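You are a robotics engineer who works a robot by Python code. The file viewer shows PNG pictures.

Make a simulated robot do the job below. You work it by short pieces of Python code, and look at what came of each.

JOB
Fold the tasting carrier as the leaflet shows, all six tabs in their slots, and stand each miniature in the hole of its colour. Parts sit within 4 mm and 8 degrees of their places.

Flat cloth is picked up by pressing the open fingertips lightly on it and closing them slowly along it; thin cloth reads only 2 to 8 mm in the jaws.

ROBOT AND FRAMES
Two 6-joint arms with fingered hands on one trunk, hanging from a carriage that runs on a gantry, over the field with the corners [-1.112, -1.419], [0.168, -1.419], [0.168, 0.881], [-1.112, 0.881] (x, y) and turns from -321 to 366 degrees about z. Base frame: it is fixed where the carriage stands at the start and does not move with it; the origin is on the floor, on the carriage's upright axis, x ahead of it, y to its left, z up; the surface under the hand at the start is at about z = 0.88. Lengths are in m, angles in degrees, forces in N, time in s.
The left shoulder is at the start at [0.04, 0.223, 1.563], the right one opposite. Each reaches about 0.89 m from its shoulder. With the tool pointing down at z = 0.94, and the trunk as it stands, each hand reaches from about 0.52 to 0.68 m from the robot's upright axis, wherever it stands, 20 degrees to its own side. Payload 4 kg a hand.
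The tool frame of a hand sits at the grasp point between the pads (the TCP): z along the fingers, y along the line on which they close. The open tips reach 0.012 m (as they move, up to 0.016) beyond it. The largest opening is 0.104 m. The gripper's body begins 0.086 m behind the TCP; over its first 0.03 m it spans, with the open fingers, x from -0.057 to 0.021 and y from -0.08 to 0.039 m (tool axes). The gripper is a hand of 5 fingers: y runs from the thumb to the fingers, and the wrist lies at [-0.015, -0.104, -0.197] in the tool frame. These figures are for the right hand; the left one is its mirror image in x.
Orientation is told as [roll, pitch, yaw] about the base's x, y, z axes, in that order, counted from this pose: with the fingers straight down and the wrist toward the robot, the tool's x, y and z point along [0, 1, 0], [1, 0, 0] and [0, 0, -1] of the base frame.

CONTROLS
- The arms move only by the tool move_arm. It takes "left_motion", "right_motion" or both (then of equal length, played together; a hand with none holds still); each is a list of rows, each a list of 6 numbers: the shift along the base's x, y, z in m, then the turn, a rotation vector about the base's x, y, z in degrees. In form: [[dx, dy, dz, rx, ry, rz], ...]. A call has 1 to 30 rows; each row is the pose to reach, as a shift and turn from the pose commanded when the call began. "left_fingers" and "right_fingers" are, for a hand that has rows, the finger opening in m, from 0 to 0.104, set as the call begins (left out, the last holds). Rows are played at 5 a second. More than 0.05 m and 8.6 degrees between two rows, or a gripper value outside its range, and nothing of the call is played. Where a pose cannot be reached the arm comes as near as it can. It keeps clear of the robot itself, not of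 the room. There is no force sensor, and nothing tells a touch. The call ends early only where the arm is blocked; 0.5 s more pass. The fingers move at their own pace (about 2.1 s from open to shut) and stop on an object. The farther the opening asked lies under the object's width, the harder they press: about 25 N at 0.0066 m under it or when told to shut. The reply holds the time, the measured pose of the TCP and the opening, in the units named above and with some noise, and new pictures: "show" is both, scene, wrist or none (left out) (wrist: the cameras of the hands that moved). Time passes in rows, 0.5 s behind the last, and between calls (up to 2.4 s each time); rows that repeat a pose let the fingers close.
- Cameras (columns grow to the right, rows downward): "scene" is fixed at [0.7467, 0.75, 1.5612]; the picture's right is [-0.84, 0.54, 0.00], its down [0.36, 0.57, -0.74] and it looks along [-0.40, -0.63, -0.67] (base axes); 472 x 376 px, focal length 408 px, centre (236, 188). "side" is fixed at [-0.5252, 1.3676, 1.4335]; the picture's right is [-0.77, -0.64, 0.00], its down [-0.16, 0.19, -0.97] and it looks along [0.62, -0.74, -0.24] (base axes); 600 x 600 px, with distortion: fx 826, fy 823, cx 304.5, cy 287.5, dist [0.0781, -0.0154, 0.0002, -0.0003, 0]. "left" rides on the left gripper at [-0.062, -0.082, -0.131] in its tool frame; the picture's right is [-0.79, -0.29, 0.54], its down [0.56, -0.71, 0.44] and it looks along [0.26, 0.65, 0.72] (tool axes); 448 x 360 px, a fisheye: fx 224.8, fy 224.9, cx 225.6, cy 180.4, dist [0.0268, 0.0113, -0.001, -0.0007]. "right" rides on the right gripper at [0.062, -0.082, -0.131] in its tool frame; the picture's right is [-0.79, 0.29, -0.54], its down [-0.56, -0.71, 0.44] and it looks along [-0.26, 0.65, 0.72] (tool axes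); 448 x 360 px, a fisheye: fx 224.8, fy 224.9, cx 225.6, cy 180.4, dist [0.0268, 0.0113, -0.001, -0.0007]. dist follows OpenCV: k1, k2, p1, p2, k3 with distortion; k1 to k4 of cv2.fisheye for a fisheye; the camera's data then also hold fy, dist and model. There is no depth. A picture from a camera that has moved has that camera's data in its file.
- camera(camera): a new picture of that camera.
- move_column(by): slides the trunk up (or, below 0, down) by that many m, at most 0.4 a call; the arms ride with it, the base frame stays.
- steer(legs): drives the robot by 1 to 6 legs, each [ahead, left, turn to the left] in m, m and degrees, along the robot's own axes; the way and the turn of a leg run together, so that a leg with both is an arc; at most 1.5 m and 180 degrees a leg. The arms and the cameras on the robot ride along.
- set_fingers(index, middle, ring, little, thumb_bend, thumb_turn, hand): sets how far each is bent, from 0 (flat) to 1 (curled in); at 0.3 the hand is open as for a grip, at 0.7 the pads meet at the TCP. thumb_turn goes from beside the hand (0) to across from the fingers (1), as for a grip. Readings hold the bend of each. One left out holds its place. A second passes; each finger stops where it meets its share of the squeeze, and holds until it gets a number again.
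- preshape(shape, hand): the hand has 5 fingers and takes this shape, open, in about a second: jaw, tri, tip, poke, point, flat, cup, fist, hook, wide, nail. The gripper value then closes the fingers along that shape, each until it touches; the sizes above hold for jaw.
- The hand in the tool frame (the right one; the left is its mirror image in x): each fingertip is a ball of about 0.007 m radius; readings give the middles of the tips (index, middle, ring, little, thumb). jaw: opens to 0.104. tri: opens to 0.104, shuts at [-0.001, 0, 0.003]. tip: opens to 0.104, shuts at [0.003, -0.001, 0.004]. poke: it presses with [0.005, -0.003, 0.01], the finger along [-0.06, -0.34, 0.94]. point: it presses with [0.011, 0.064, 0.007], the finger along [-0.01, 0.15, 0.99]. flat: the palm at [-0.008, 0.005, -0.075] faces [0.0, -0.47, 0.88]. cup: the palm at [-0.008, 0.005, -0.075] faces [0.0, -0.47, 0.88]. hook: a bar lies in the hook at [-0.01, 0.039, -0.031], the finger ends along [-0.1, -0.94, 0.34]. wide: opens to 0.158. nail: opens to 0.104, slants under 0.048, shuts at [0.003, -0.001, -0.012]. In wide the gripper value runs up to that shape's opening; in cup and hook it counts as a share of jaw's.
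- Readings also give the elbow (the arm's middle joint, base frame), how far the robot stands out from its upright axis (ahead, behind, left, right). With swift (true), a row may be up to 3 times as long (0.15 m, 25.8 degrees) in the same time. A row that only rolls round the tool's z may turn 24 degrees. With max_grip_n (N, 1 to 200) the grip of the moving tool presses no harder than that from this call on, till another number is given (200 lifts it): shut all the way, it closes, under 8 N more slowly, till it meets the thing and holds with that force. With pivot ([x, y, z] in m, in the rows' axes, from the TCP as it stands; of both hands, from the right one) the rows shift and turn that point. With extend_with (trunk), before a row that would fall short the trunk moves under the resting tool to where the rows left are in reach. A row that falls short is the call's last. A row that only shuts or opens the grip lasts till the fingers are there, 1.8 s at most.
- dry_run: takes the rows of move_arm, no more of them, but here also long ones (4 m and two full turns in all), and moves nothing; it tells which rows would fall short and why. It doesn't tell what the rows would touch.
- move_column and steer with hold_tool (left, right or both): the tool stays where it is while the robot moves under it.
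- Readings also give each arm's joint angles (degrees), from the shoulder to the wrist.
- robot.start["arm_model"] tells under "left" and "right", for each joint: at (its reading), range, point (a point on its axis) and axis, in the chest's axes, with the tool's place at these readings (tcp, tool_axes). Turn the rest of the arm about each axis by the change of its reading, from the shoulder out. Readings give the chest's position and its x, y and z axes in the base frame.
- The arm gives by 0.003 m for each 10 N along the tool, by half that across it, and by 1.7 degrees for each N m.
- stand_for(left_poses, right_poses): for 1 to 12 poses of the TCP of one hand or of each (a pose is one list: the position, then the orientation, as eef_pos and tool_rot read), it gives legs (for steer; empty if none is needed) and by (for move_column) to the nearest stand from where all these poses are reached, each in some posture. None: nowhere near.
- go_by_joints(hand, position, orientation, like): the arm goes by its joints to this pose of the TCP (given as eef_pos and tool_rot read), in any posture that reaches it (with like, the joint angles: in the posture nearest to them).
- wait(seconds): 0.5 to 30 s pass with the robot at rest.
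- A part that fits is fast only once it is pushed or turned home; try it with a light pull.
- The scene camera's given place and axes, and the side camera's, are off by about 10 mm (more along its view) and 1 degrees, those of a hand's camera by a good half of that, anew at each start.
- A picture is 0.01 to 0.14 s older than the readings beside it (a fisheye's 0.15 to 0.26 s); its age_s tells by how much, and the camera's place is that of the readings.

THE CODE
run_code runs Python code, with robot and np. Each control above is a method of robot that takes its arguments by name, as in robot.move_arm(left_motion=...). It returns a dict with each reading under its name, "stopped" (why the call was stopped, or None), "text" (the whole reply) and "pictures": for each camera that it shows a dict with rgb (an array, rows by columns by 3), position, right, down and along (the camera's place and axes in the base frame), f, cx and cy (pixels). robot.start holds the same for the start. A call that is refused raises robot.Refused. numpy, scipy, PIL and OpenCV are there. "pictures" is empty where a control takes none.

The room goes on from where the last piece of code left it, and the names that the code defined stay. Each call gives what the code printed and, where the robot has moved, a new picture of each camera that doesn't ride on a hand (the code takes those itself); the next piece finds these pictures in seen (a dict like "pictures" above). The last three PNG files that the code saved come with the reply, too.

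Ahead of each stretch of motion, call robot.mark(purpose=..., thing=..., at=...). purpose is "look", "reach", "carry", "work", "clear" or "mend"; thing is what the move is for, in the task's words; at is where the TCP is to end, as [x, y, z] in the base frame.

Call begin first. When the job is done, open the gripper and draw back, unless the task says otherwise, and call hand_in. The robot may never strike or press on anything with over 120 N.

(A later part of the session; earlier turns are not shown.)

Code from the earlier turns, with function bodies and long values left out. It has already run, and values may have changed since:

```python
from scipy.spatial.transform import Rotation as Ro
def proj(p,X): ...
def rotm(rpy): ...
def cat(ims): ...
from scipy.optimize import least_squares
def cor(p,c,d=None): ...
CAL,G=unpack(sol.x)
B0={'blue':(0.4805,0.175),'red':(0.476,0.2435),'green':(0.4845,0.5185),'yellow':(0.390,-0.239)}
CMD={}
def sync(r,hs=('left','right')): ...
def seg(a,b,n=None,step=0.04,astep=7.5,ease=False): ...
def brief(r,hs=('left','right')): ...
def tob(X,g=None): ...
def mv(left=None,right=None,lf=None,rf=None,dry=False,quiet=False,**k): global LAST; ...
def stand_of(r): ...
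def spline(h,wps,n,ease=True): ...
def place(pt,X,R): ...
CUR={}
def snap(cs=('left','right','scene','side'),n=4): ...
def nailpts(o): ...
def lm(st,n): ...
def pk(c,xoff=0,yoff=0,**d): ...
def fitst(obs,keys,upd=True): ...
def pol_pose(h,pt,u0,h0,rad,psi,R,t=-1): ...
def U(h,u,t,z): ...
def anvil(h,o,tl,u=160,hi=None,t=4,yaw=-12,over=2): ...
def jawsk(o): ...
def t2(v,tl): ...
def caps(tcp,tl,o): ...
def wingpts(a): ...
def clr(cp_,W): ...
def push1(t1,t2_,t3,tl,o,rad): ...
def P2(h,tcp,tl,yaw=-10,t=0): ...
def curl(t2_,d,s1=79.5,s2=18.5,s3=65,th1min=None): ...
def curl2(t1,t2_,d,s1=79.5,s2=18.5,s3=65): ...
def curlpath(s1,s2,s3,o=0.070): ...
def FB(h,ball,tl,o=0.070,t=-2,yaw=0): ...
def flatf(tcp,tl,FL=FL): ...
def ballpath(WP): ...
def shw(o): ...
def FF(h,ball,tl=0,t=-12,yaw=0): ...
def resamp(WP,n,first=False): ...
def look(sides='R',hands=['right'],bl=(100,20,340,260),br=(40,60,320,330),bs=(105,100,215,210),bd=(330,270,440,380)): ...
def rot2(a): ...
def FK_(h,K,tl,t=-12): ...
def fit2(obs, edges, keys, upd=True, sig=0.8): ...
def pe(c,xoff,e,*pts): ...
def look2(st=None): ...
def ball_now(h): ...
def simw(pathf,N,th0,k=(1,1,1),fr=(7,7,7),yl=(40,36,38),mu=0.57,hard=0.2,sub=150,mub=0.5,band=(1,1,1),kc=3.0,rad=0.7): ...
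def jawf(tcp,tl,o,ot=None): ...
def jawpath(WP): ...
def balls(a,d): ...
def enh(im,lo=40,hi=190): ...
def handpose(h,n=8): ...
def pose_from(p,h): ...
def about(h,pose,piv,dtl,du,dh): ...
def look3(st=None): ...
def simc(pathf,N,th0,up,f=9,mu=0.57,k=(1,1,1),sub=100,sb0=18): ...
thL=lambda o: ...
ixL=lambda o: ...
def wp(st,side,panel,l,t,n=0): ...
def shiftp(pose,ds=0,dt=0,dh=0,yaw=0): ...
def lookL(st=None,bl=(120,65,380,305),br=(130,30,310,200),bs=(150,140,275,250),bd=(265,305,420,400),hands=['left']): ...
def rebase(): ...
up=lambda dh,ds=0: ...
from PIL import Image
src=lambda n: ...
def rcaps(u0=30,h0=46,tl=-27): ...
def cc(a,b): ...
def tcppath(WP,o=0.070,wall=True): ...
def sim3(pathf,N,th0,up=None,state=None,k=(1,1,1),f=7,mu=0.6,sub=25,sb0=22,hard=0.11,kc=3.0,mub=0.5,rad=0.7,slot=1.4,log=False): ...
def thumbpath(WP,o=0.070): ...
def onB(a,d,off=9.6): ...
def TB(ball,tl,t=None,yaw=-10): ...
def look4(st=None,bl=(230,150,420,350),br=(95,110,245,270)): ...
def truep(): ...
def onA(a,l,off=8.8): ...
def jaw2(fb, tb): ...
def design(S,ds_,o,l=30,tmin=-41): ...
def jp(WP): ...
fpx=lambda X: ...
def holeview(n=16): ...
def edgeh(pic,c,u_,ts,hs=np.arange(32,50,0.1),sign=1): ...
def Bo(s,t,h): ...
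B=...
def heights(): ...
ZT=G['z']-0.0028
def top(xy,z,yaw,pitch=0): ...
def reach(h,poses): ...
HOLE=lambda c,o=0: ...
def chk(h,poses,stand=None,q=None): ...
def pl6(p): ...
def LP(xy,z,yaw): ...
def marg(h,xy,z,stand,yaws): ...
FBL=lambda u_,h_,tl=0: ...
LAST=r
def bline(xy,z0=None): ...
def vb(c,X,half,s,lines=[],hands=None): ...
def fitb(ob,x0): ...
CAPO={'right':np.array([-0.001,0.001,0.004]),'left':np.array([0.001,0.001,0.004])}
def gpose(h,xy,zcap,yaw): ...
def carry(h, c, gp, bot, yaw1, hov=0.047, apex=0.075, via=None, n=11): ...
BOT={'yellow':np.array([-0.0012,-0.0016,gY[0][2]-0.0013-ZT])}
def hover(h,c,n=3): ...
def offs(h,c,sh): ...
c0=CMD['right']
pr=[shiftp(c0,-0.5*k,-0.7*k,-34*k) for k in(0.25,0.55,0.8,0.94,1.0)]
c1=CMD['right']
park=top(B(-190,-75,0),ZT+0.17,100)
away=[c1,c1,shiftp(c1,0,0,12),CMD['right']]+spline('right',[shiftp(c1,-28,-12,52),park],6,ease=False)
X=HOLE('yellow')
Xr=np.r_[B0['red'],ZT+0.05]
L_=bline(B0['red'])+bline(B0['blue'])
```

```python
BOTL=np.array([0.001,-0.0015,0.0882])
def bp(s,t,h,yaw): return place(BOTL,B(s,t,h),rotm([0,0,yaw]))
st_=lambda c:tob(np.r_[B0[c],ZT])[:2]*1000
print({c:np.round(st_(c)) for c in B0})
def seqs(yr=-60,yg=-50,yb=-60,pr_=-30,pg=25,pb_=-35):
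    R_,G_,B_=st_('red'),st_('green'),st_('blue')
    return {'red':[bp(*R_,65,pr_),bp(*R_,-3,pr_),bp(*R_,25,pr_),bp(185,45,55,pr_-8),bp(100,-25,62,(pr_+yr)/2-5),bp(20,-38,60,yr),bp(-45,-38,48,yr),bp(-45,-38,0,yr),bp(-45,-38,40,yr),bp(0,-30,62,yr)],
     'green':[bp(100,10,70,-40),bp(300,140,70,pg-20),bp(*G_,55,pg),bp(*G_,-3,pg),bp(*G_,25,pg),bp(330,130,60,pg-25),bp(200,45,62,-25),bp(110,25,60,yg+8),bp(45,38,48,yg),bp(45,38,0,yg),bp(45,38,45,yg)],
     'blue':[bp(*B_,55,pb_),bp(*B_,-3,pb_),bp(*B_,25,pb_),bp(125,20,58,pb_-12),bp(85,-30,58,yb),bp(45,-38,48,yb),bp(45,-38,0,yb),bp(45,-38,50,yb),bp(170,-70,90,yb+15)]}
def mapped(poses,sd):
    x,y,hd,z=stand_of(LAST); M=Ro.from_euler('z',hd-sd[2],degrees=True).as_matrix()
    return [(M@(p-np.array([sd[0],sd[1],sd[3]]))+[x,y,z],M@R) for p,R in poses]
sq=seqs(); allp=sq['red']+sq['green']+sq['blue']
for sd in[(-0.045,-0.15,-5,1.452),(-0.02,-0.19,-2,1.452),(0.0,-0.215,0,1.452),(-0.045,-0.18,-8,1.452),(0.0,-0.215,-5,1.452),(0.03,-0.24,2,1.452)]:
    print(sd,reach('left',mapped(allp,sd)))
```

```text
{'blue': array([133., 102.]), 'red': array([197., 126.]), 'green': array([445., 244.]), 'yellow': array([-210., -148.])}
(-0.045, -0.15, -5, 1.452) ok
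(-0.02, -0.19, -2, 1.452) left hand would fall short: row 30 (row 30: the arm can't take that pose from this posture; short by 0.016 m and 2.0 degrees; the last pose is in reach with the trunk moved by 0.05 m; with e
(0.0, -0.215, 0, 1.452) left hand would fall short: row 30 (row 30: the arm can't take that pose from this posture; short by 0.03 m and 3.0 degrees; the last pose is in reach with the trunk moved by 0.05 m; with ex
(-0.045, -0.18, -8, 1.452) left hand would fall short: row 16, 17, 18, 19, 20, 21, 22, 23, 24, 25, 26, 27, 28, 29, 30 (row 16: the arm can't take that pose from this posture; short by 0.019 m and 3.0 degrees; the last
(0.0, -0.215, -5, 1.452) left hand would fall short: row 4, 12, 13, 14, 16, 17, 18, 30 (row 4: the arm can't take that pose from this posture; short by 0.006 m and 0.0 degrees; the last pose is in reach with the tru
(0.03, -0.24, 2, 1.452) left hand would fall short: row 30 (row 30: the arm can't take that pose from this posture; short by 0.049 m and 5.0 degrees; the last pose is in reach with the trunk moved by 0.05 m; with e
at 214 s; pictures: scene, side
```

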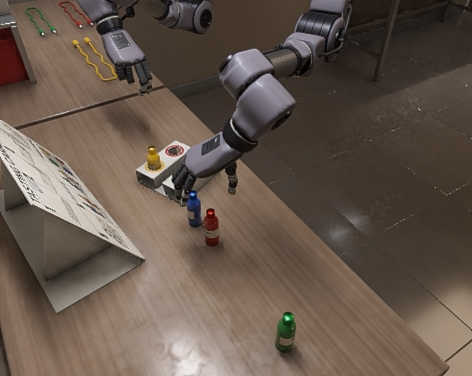

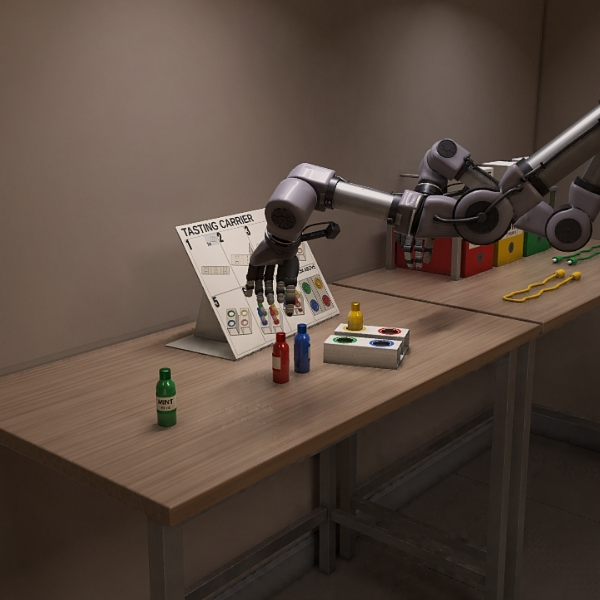

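```python
allp=sq['red']+sq['green']+sq['blue'][:-1]
SD=(-0.03,-0.175,-2.0,1.452)
for dx,dy,dh in[(0,0,0),(0.012,0.012,1.5),(-0.012,-0.012,-1.5),(0.012,-0.012,-1.5),(-0.012,0.012,1.5)]:
    print(dx,dy,dh,reach('left',mapped(allp,(SD[0]+dx,SD[1]+dy,SD[2]+dh,1.452))))
o=chk('left',allp,SD); Qs=np.array([x[0] for x in o]); print(Qs.min(0),Qs.max(0),max(x[1] for x in o))
def onplane(c,uv,z):
    pc=cor(CUR[c],c); return least_squares(lambda x:proj(pc,np.r_[x,z])-uv,[0.5,-0.3]).x
print('rack posts',onplane('side',(390,268),ZT),onplane('side',(457,280),ZT),onplane('scene',(32,81),ZT))
x,y,hd,z=stand_of(LAST); M=Ro.from_euler('z',SD[2]-hd,degrees=True).as_matrix()
for nm,P_ in(('tcp',CMD['right'][0]),('wrist',CMD['right'][0]+CMD['right'][1]@[-0.015,-0.104,-0.197]),('elbow',np.array(LAST['right_elbow']))): print(nm,np.round(P_,3),np.round(M@(P_-[x,y,0])+[SD[0],SD[1],0],3))
dw=Ro.from_euler('z',-hd,degrees=True).as_matrix()[:2,:2]@np.array([SD[0]-x,SD[1]-y]); th=np.radians(SD[2]-hd)
V=np.array([[np.sin(th),-(1-np.cos(th))],[1-np.cos(th),np.sin(th)]])/th; leg=[float(v) for v in np.linalg.solve(V,dw)]+[float(np.degrees(th))]; print(leg)
print(chk('left',[CMD['left']],SD))
```

```text
0 0 0 ok
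0.012 0.012 1.5 left hand would fall short: row 7, 8, 9 (row 7: the arm would meet the robot's body; short by 0.015 m and 0.0 degrees; another posture of the arm reaches the last pose; with extend_with the 
-0.012 -0.012 -1.5 ok
0.012 -0.012 -1.5 ok
-0.012 0.012 1.5 left hand would fall short: row 7, 9 (row 7: the arm would meet the robot's body; short by 0.008 m and 0.0 degrees; another posture of the arm reaches the last pose; with extend_with the rob
[-18  -8  48  23 -99 -54] [ 23  64 126  60 -41  22] 0.0
rack posts [ 0.87964918 -0.71605596] [ 0.63995969 -0.70563405] [ 0.65290706 -0.72067661]
tcp [ 0.448 -0.192  1.049] [ 0.43  -0.355  1.049]
wrist [ 0.481 -0.292  1.246] [ 0.419 -0.46   1.246]
elbow [ 0.187 -0.359  1.128] [ 0.123 -0.401  1.128]
[0.022099043250353678, 0.03741118452890756, -24.15357215808545]
[([5, 43, 100, 59, -68, -24], 0.0)]
at 214 s; pictures: scene, side
```

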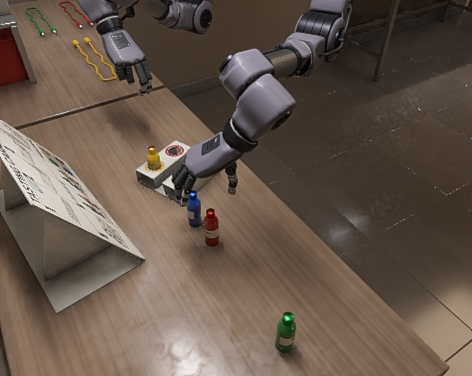

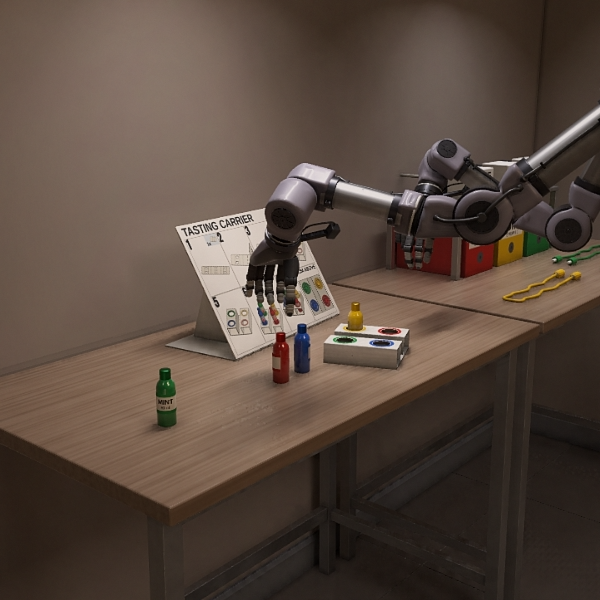

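```python
SD=(-0.032,-0.182,-3.2,1.452)
dw=Ro.from_euler('z',-hd,degrees=True).as_matrix()[:2,:2]@np.array([SD[0]-x,SD[1]-y]); th=np.radians(SD[2]-hd)
V=np.array([[np.sin(th),-(1-np.cos(th))],[1-np.cos(th),np.sin(th)]])/th; leg=[round(float(v),4) for v in np.linalg.solve(V,dw)]+[round(float(np.degrees(th)),2)]; print(leg)
robot.mark(purpose='reach',thing='red miniature: turn the trunk so the left arm reaches it and its hole',at=[B0['red'][0],B0['red'][1],float(ZT+0.09)])
r=robot.steer(legs=[leg],hold_tool='left'); LAST=r; oldL=CMD['left']; sync(r); brief(r); print(stand_of(r),np.round((CMD['left'][0]-oldL[0])*1000,1))
r=robot.preshape(shape='tri',hand='left'); LAST=r; brief(r,['left'])
snap(n=1)
Xr=np.r_[B0['red'],ZT+0.05]; L_=bline(B0['red'])+bline(B0['blue'])
cat([vb('left',Xr+[0,-0.03,0],70,5,L_),vb('side',Xr+[0,-0.03,0],38,9.2,L_),vb('scene',Xr+[0,-0.03,0],32,10.9,L_)]).save('a.png')
print(reach('left',allp))
```

```text
[0.0186, 0.031, -25.35]
t 218.2 stopped None chest [-0.0328, -0.1803, 1.4538]
left stz [197.9 124.7 150.1] err [0. 0. 0.] [0. 0. 0.] open 0.0733 jaw [0.42, 0.42, 0.42, 0.43, 0.41, 0.99] q [3.1, 45.7, 0.0, 99.4, 60.9, -65.6, -23.8]
   tips [[156.1, 142.3, 145.5], [167.8, 156.8, 145.8], [178.9, 174.3, 150.2], [191.4, 191.8, 163.2], [235.5, 98.6, 146.8]]
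right stz [-340.8 -168.9  165.6] err [0. 0. 0.] [0. 0. 0.] open 0.0498 tri [0.51, 0.51, 0.95, 0.96, 0.51, 1.0] q [15.8, -0.5, 0.0, 108.3, 38.3, -110.0, -59.9]
   tips [[-310.7, -154.7, 161.6], [-322.1, -141.9, 161.6], [-362.4, -153.7, 220.7], [-374.4, -142.5, 227.1], [-366.4, -189.3, 163.0]]
(-0.0328, -0.1803, np.float64(-2.9347931398607634), 1.4538) [-1.1  0.3 -2.1]
t 219.1 stopped None chest [-0.0326, -0.1804, 1.4538]
left stz [197.6 124.9 150.3] err [-0.3  0.2  0.2] [0. 0. 0.] open 0.096 tri [0.31, 0.3, 0.92, 0.93, 0.35, 0.98] q [3.2, 45.7, 0.0, 99.4, 60.9, -65.6, -23.8]
   tips [[143.1, 149.0, 147.0], [155.0, 166.0, 145.9], [217.7, 142.1, 200.0], [229.9, 153.3, 206.7], [245.5, 91.7, 149.2]]
ok
at 219 s; pictures: scene, side
```

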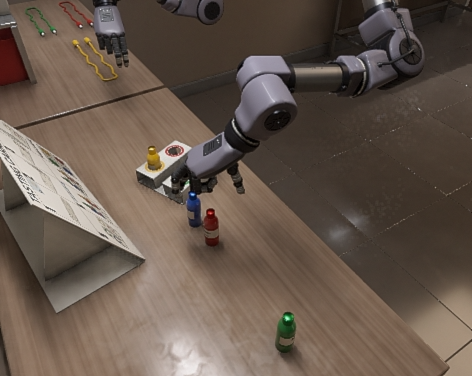

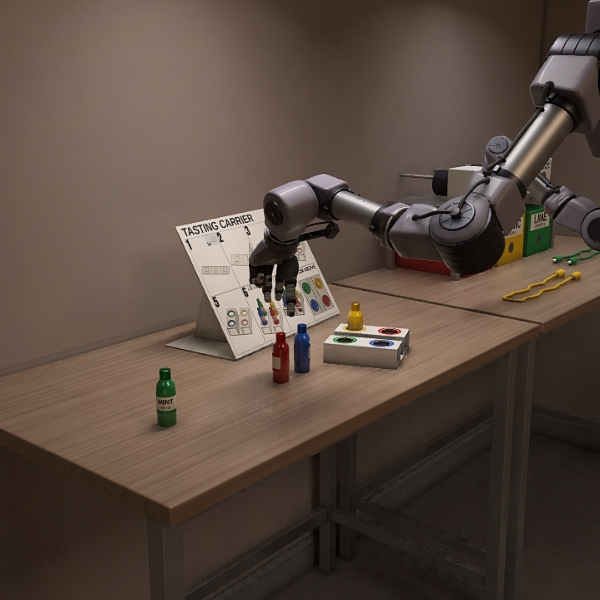

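```python
snap(n=1)
cat([vb('left',Xr+[0,-0.03,0],70,5,L_),vb('side',Xr+[0,-0.03,0],38,9.2,L_),vb('scene',Xr+[0,-0.03,0],32,10.9,L_)]).save('r.png')
```

```text
at 219 s; pictures: none, as the robot has not moved
```

```python
import os
print(os.getcwd(),[(f,os.path.getsize(f)) for f in os.listdir('.') if f.endswith('.png')][:40])
im=Image.open('r.png'); print(im.size); im.resize((im.width*3//4,im.height*3//4)).save('a.png')
```

```text
/workdir/runs/start0 [('r.png', 664036), ('a.png', 664280), ('c.png', 434381), ('a0.png', 597426), ('b.png', 657569)]
(2096, 700)
at 219 s; pictures: a.png
```

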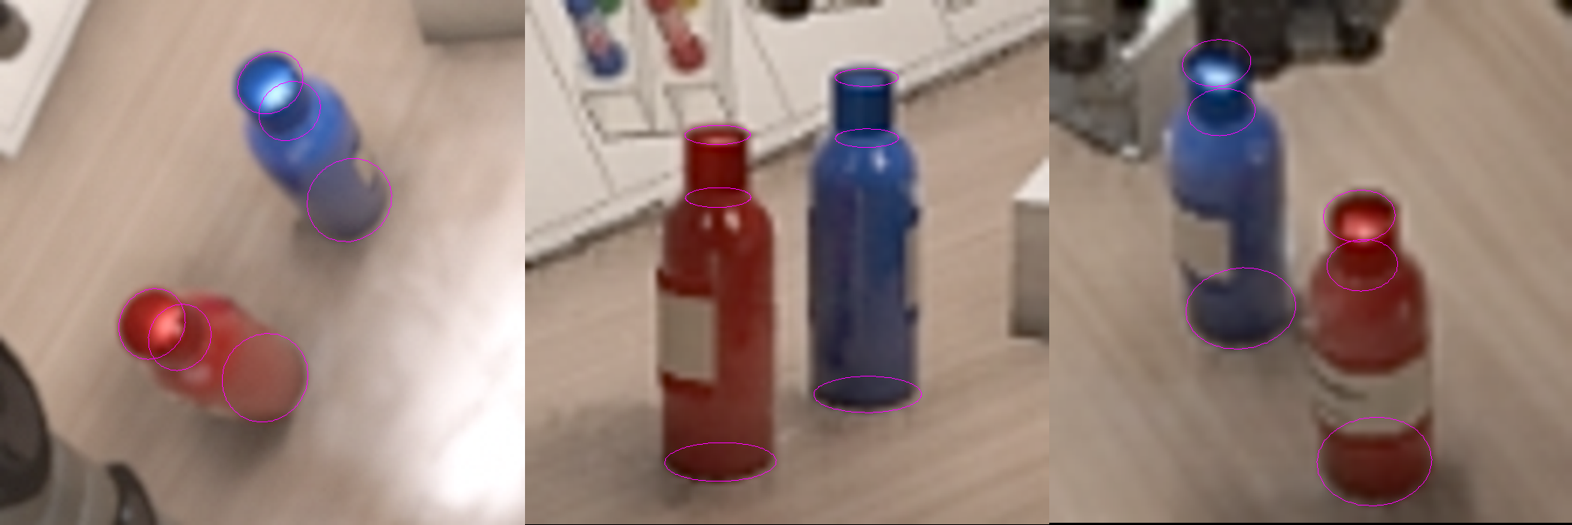

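```python
CAPO['left']=np.array([0.0012,-0.0012,0.004])
BR=np.array(B0['red'])+[0.0003,0.0]; BB=np.array(B0['blue'])+[0.0007,0.0003]
def grip(c,xy,yaw,rows_,gp):
    robot.mark(purpose='reach',thing=c+' miniature, by its cap',at=[float(v) for v in gp[0]])
    r=mv(left=rows_,lf=0.036)
    e=np.array(r['left_eef_pos'])-gp[0]; print('err',np.round(e*1000,1))
    if np.linalg.norm(e[:2])<0.004 and abs(e[2])<0.004:
        tg=(CMD['left'][0]-0.7*np.r_[e[:2],0],CMD['left'][1]) if np.linalg.norm(e[:2])>0.0015 else CMD['left']
        r=mv(left=[tg],lf=0.0,max_grip_n=10); print(r['left_fingertips'])
        snap(('left','side','scene'),n=2)
        cat([vb('left',np.r_[xy,ZT+0.06],55,5.8,bline(xy),['left']),vb('side',np.r_[xy,ZT+0.06],46,7,bline(xy),['left']),vb('scene',np.r_[xy,ZT+0.06],32,10,bline(xy))]).save('a.png')
gR=gpose('left',BR,ZT+0.0848,-30)
grip('red',BR,-30,seg(CMD['left'],gR,5,ease=True),gR)
```

```text
t 220.8 stopped None chest [-0.0327, -0.1804, 1.4538]
  ! left joints allow a turn about the tool's z of: [90.0, -210.0]
left stz [195.5 124.9  86.2] err [ 0.1 -0.6  0.2] [-0.1  0.  -0. ] open 0.0383 tri [0.56, 0.56, 0.95, 0.96, 0.54, 1.0] q [4.0, 37.9, 0.0, 90.7, 55.7, -62.0, -30.4]
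   tips [[170.1, 133.2, 82.1], [181.4, 147.8, 82.2], [216.4, 141.9, 141.4], [229.2, 152.8, 147.9], [218.2, 107.9, 83.1]]
err [-0.6 -0.2  0.2]
t 222.7 stopped None chest [-0.0326, -0.1804, 1.4538]
  ! left joints allow a turn about the tool's z of: [90.0, -210.0]
left stz [195.4 124.8  86.5] err [-0.1 -0.7  0.5] [-0. -0. -0.] open 0.0102 tri [0.69, 0.67, 0.99, 0.99, 0.63, 1.0] q [4.0, 37.9, 0.0, 90.8, 55.7, -61.9, -30.4]
   tips [[185.4, 125.5, 81.8], [193.2, 139.0, 82.5], [216.1, 141.4, 148.1], [228.0, 152.9, 152.1], [208.2, 115.3, 84.3]]
[[-0.0053, 0.0084, 0.0047], [0.0102, 0.0101, 0.004], [0.0256, -0.0069, -0.0616], [0.0419, -0.0097, -0.0656], [-0.0001, -0.016, 0.0022]]
at 223 s; pictures: scene, side, a.png
```

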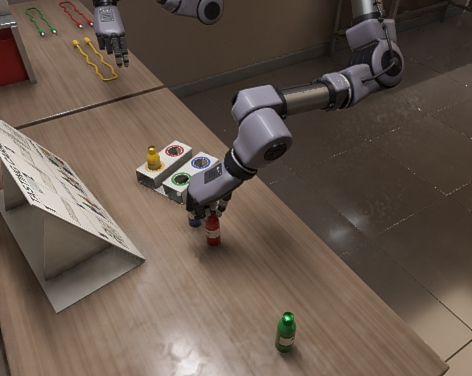

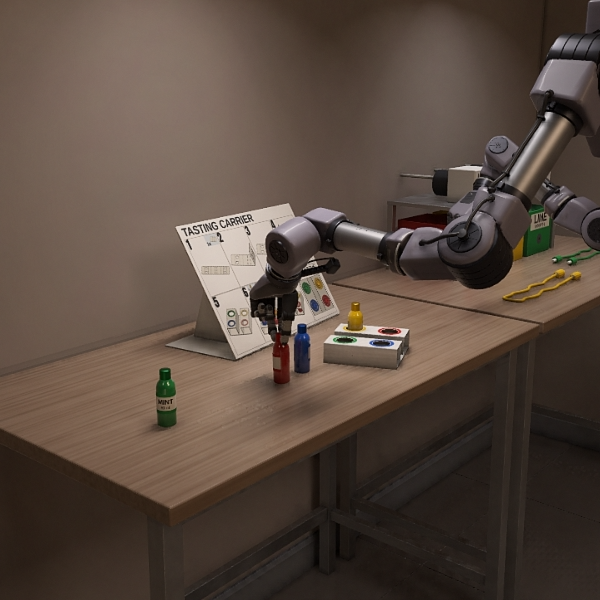

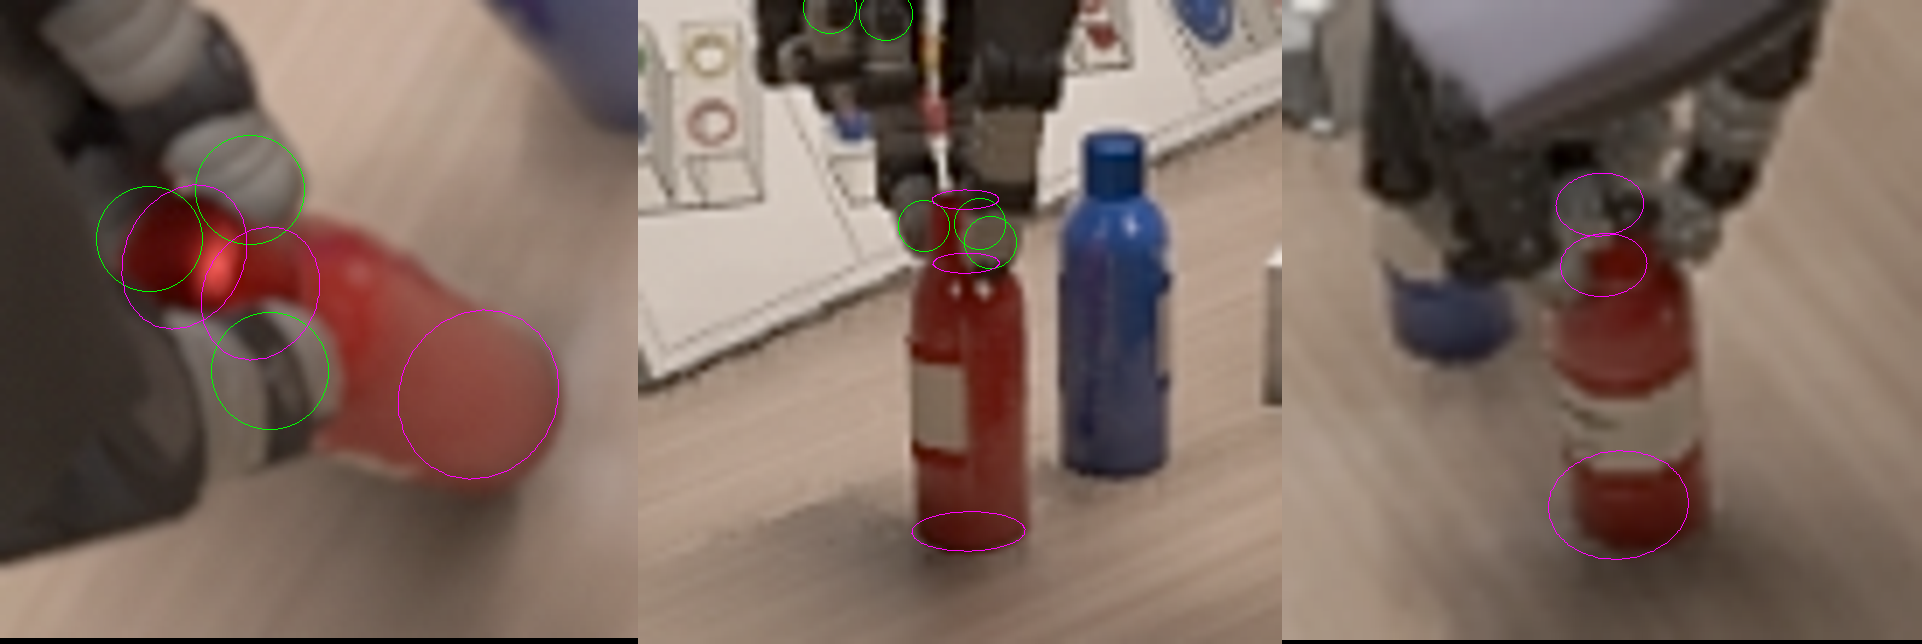

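```python
def inhand(c,xy,sh):
    b=np.r_[xy,ZT]; A=[];y=[]
    for cam,(s,dx,dy,w) in sh.items():
        pc=cor(CUR[cam],cam); J=np.array([proj(pc,b+e/1000)-proj(pc,b) for e in np.eye(3)]).T*s; A+=list(J/w); y+=[dx/w,dy/w]
    x,_,_,_=np.linalg.lstsq(np.array(A),np.array(y),rcond=None); p,R=np.array(LAST['left_eef_pos']),rotm(LAST['left_tool_rot'])
    BOT[c]=R.T@(b+np.r_[x[:2],0]/1000-p); print('shift',np.round(x,1),'res',np.round(np.array(A)@x-y,1),'in hand',np.round(BOT[c]*1000,1))
inhand('red',BR,{'left':(5.8,4,14,3),'side':(7,5,-2,3),'scene':(10,21,-8,4)})
def bq(c,s,t,h,yaw): return place(BOT[c],B(s,t,h),rotm([0,0,yaw]))
c0=CMD['left']
pl=spline('left',[shiftp(c0,0,-2,22),bq('red',180,48,52,-38),bq('red',100,-22,61,-50),bq('red',20,-38,59,-60),bq('red',-45,-38,47.5,-63)],14)
print([np.round(tob(p+R@BOT['red'])*1000).astype(int).tolist() for p,R in pl])
d=reach('left',pl+[shiftp(pl[-1],0,0,-25),shiftp(pl[-1],0,0,-49),shiftp(pl[-1],0,0,-5)]); print(d)
def hover(h,c,n=2):
    snap(n=n); H=HOLE(c)+np.array([0,0,0.04]); an=np.linspace(0,2*np.pi,25)
    ring=lambda X,r_:X+np.c_[r_*np.cos(an),r_*np.sin(an),0*an]
    p,R=np.array(LAST[h+'_eef_pos']),rotm(LAST[h+'_tool_rot']); b=p+R@BOT[c]; print('bottom - hole (s,t,h)',np.round((tob(b)-tob(H))*1000,1))
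    L_=[ring(H,0.0177),ring(b,0.0155)]; o='left' if h=='right' else 'right'
    cat([vb(h,H,32,14,L_),vb(o,H+[0,0,0.015],22,20,L_)]).save('a.png')
    cat([vb('side',H+[0,0,0.01],24,18,L_),vb('scene',H+[0,0,0.01],20,21.6,L_)]).save('b.png')
if d=='ok':
    robot.mark(purpose='carry',thing='red miniature to the red hole',at=[float(v) for v in pl[-1][0]-[0,0,0.048]])
    r=mv(left=pl); hover('left','red')
```

```text
shift [-3.5  1.8  2.2] res [ 0.3  0.6  0.  -0.4 -0.9  0.1] in hand [ 1.6 -4.7 89.3]
[[200, 123, 16], [199, 113, 32], [195, 92, 43], [186, 63, 50], [172, 34, 54], [153, 11, 57], [129, -8, 59], [103, -21, 61], [74, -30, 62], [46, -35, 61], [19, -38, 59], [-5, -39, 55], [-27, -39, 51], [-45, -38, 47]]
ok
t 226.0 stopped None chest [-0.0328, -0.1804, 1.4538]
  ! left joints allow a turn about the tool's z of: [30.0, -20.0]
left stz [-49.9 -40.9 137.4] err [-0.1 -1.6  0.6] [-0.1  0.   0.1] open 0.0099 tri [0.7, 0.68, 1.0, 1.0, 0.63, 1.0] q [7.2, -5.2, 0.0, 113.2, 26.9, -99.1, -50.7]
   tips [[-58.0, -46.8, 134.6], [-59.4, -30.2, 133.4], [-43.2, -15.0, 202.8], [-39.4, 1.4, 207.2], [-34.0, -42.0, 135.2]]
bottom - hole (s,t,h) [-0.3 -1.7  8.1]
at 226 s; pictures: scene, side, a.png, b.png
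```

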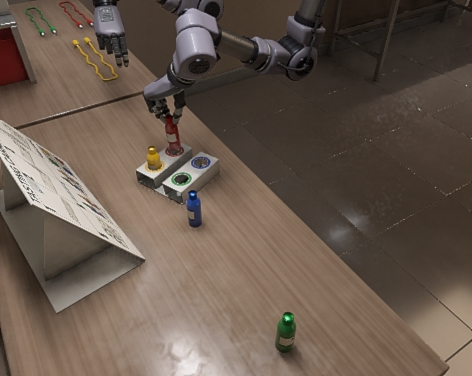

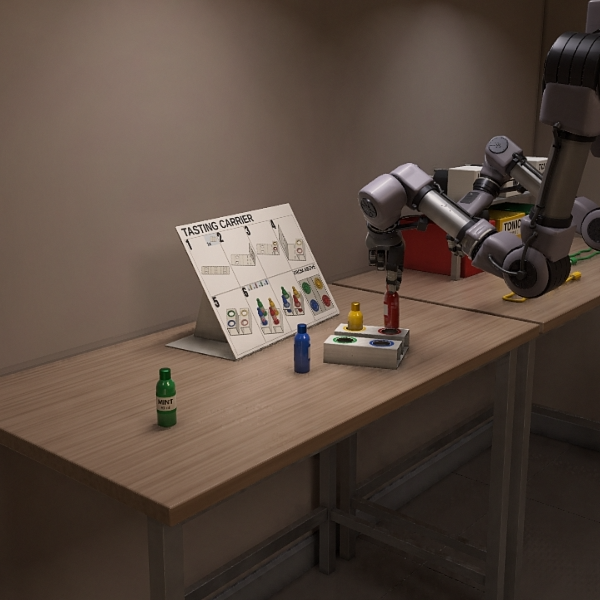

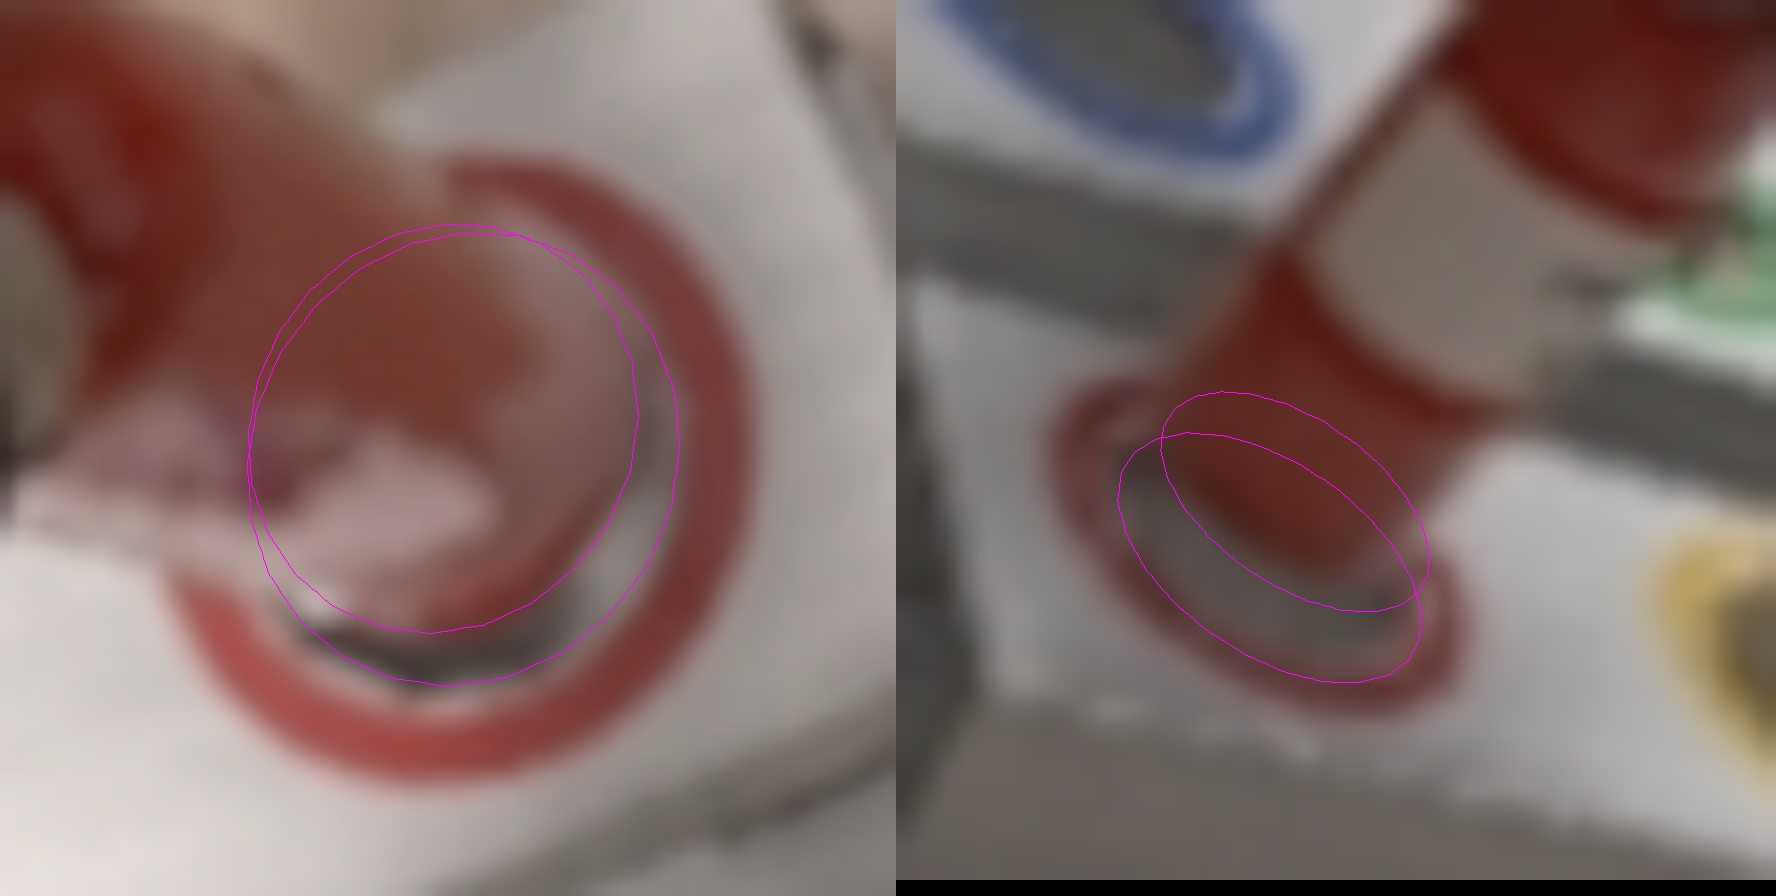

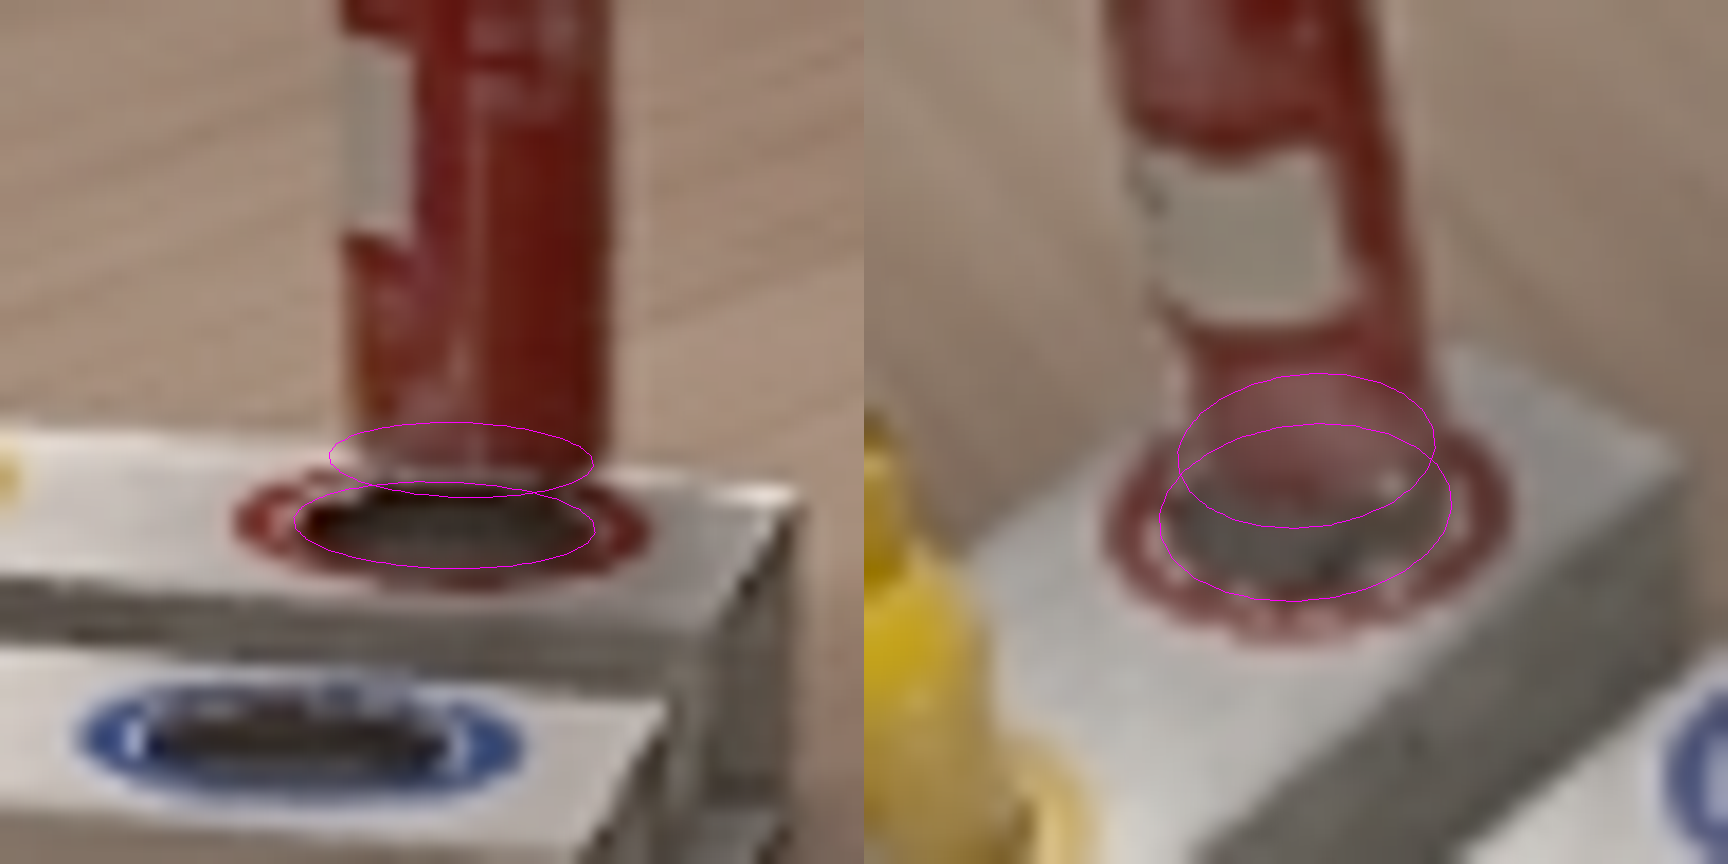

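```python
oR=offs('left','red',{'left':(14,3,-1,7),'right':(20,14,-24,10),'side':(18,20,-12,6),'scene':(21.6,8,-25,9)})
def mouth(c,o):
    c0=CMD['left']; dz=o[2]+5.5
    pl=[shiftp(c0,-o[0]*k,-o[1]*k,-z_) for k,z_ in [(0.75,1.5),(1,0.45*o[2]),(1,0.85*o[2]),(1,dz)]]
    robot.mark(purpose='carry',thing=f'{c} miniature into the {c} hole',at=[float(v) for v in pl[-1][0]-[0,0,0.034]])
    r=mv(left=pl); hover('left',c)
if abs(oR[0])<5 and abs(oR[1])<5: mouth('red',oR)
```

```text
left px per mm (s,t,h) [[4.6, 11.9], [-11.7, 5.8], [-4.8, -2.1]]
right px per mm (s,t,h) [[-2.0, -6.8], [8.4, 2.2], [4.9, -6.8]]
side px per mm (s,t,h) [[-1.6, 2.3], [-8.4, -0.7], [0.2, -8.1]]
scene px per mm (s,t,h) [[6.3, 2.8], [-5.4, 4.1], [-0.8, -6.6]]
shift [ 0.7 -1.3  2.5] res [ 0.5 -0.6 -1.4 -0.  -1.6 -1.   0.1  0.5] => bottom - hole [ 0.4 -3.1 10.6]
t 227.3 stopped None chest [-0.0326, -0.1805, 1.4538]
  ! left joints allow a turn about the tool's z of: [30.0, -20.0]
left stz [-50.3 -36.5 121.5] err [-0.1 -0.2  0.8] [-0.2 -0.   0.1] open 0.0084 tri [0.69, 0.68, 1.0, 1.0, 0.64, 1.0] q [6.8, -4.7, 0.0, 110.3, 27.2, -96.2, -52.0]
   tips [[-58.3, -42.3, 118.7], [-59.8, -25.7, 117.5], [-43.9, -10.3, 187.0], [-40.8, 6.4, 190.5], [-34.4, -38.4, 118.6]]
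bottom - hole (s,t,h) [-0.8  2.7 -7.8]
at 227 s; pictures: scene, side, a.png, b.png
```

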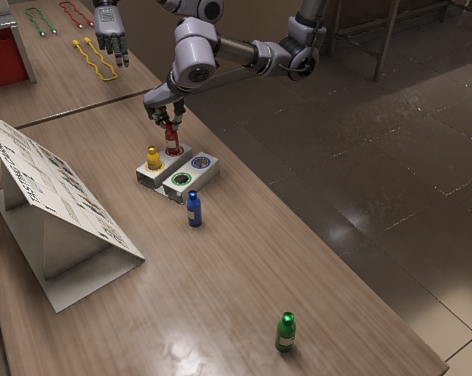

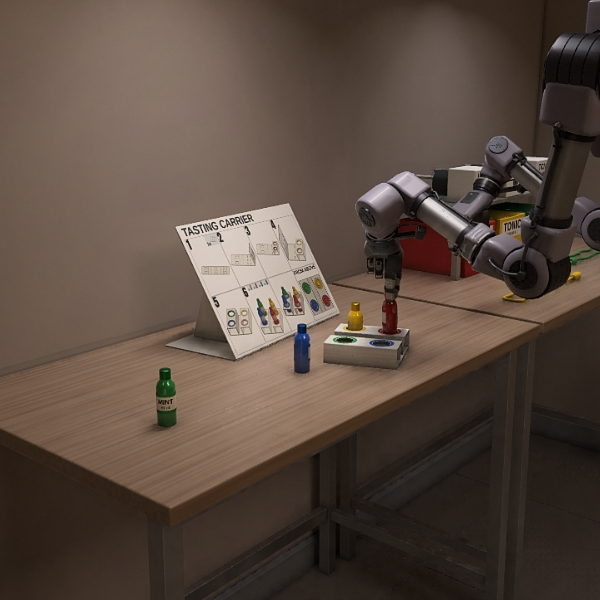

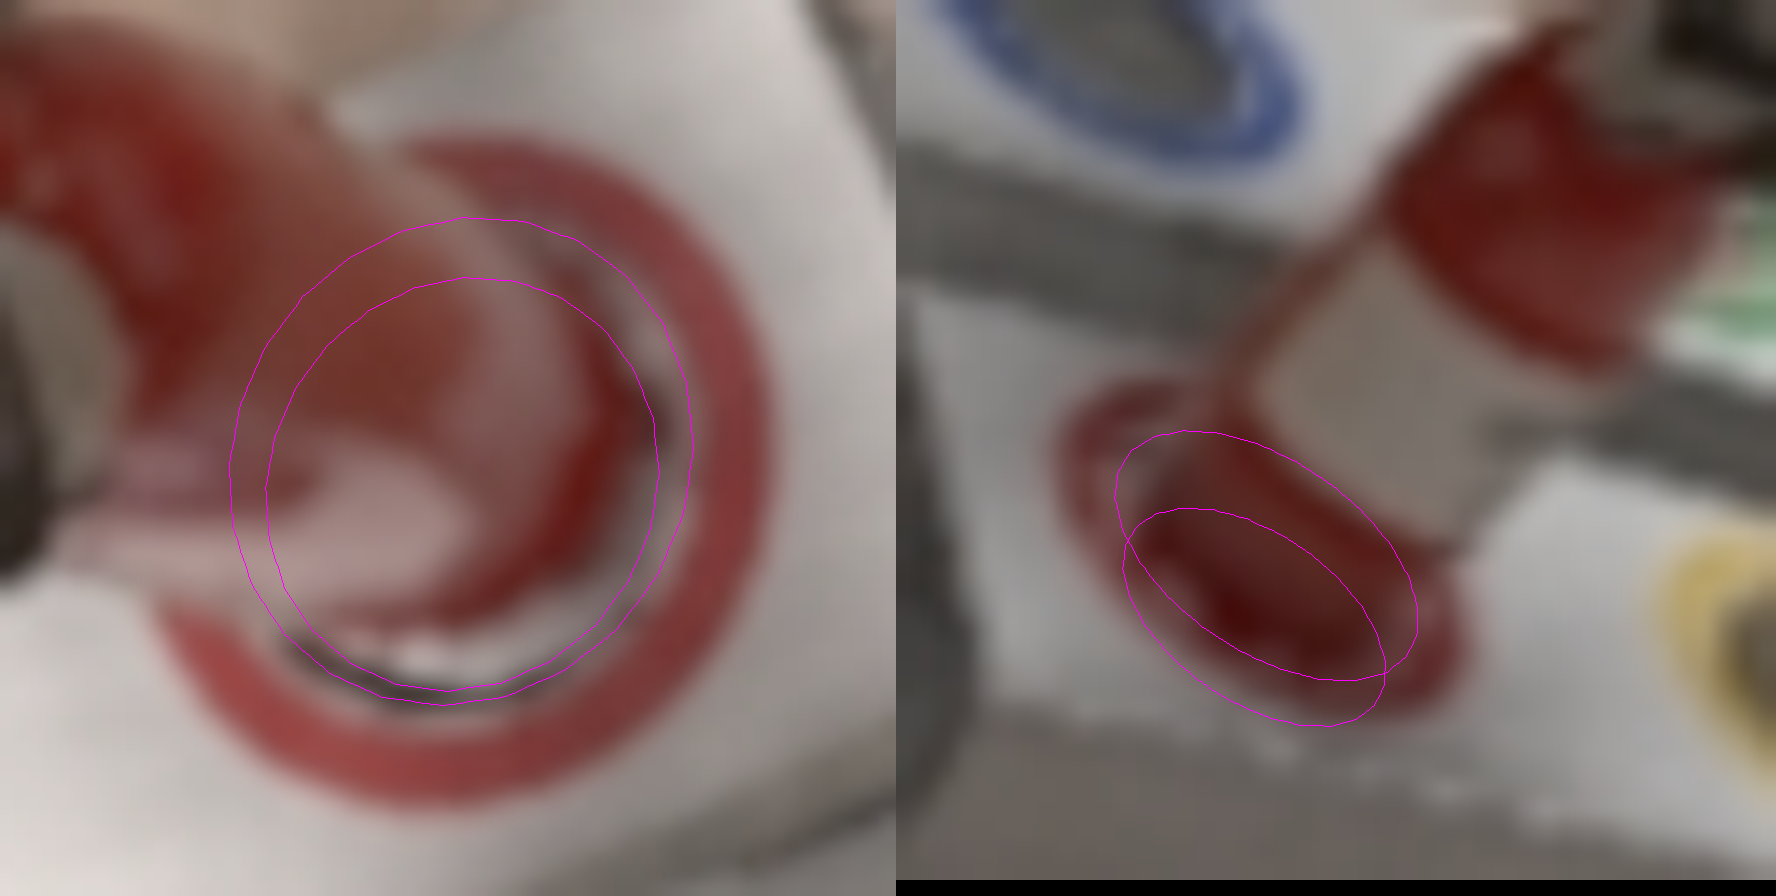

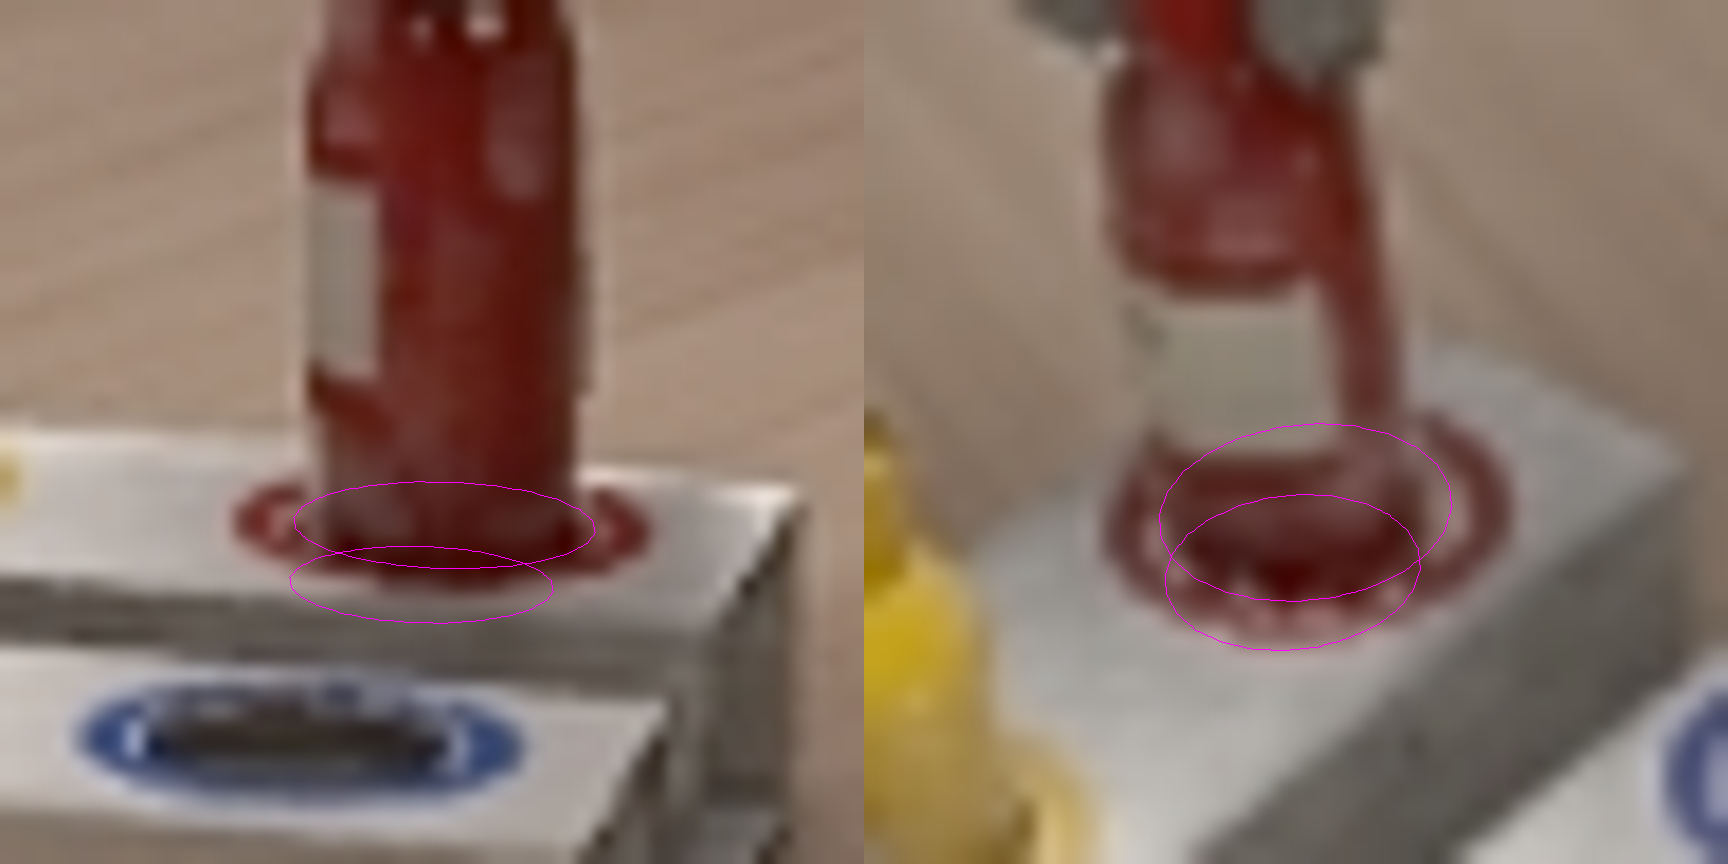

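```python
def seat(c,ds,dt,dz):
    c0=CMD['left']; pl=[shiftp(c0,ds*min(1,1.5*k),dt*min(1,1.5*k),-dz*k) for k in(0.25,0.55,0.8,0.94,1.0)]
    robot.mark(purpose='carry',thing=f'{c} miniature down onto the floor of the carrier',at=[float(v) for v in pl[-1][0]])
    r=mv(left=pl); snap(('side','scene','left'),n=2); X=HOLE(c)
    cat([vb('side',X+[0,0,0.05],40,8,bline(X,G['z'])),vb('scene',X+[0,0,0.05],32,10,bline(X,G['z'])),vb('left',X+[0,0,0.05],50,6.4)]).save('a.png')
seat('red',1.8,0,34)
Xg=np.r_[B0['green'],ZT+0.05]; cat([vb('side',Xg,40,10,bline(B0['green'])),vb('scene',Xg,30,13.3,bline(B0['green']))]).save('b.png')
c1=CMD['left']; BG=np.array(B0['green']); CAPO['left']=np.array([0.0012,-0.0032,0.004])
preG=gpose('left',BG,ZT+0.145,22)
CMD['left']=shiftp(c1,0,0,30); toG=[c1,c1,shiftp(c1,0,0,12),CMD['left']]+spline('left',[bp(-10,-35,56,-58),bp(110,10,72,-40),bp(300,135,76,-3),preG],17,ease=False); CMD['left']=c1
print([np.round(tob(p)*1000).astype(int).tolist() for p,R in toG]); print(reach('left',toG+[gpose('left',BG,ZT+0.085,22)]))
print(max(np.linalg.norm(toG[i+1][0]-toG[i][0]) for i in range(len(toG)-1)))
```

```text
t 228.6 stopped None chest [-0.0327, -0.1804, 1.454]
  ! left joints allow a turn about the tool's z of: [40.0, -20.0]
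left stz [-50.3 -36.9  89.1] err [-1.9 -0.7  2.4] [-0.4 -0.2  0.3] open 0.0075 tri [0.69, 0.68, 1.0, 1.0, 0.64, 1.0] q [5.4, -4.0, 0.0, 106.1, 27.8, -91.0, -54.5]
   tips [[-58.4, -42.8, 86.3], [-59.8, -26.1, 85.2], [-43.5, -10.9, 154.6], [-40.3, 5.8, 158.2], [-34.6, -37.6, 85.7]]
[[-48, -36, 87], [-48, -36, 87], [-48, -36, 99], [-48, -36, 117], [-21, -37, 138], [9, -32, 153], [40, -22, 159], [73, -8, 161], [106, 9, 160], [138, 26, 160], [168, 44, 161], [197, 63, 162], [225, 82, 163], [253, 102, 164], [280, 122, 165], [307, 143, 164], [335, 163, 162], [362, 184, 159], [389, 205, 155], [417, 226, 151], [444, 247, 146]]
ok
0.03668057917100035
at 229 s; pictures: scene, side, a.png, b.png
```

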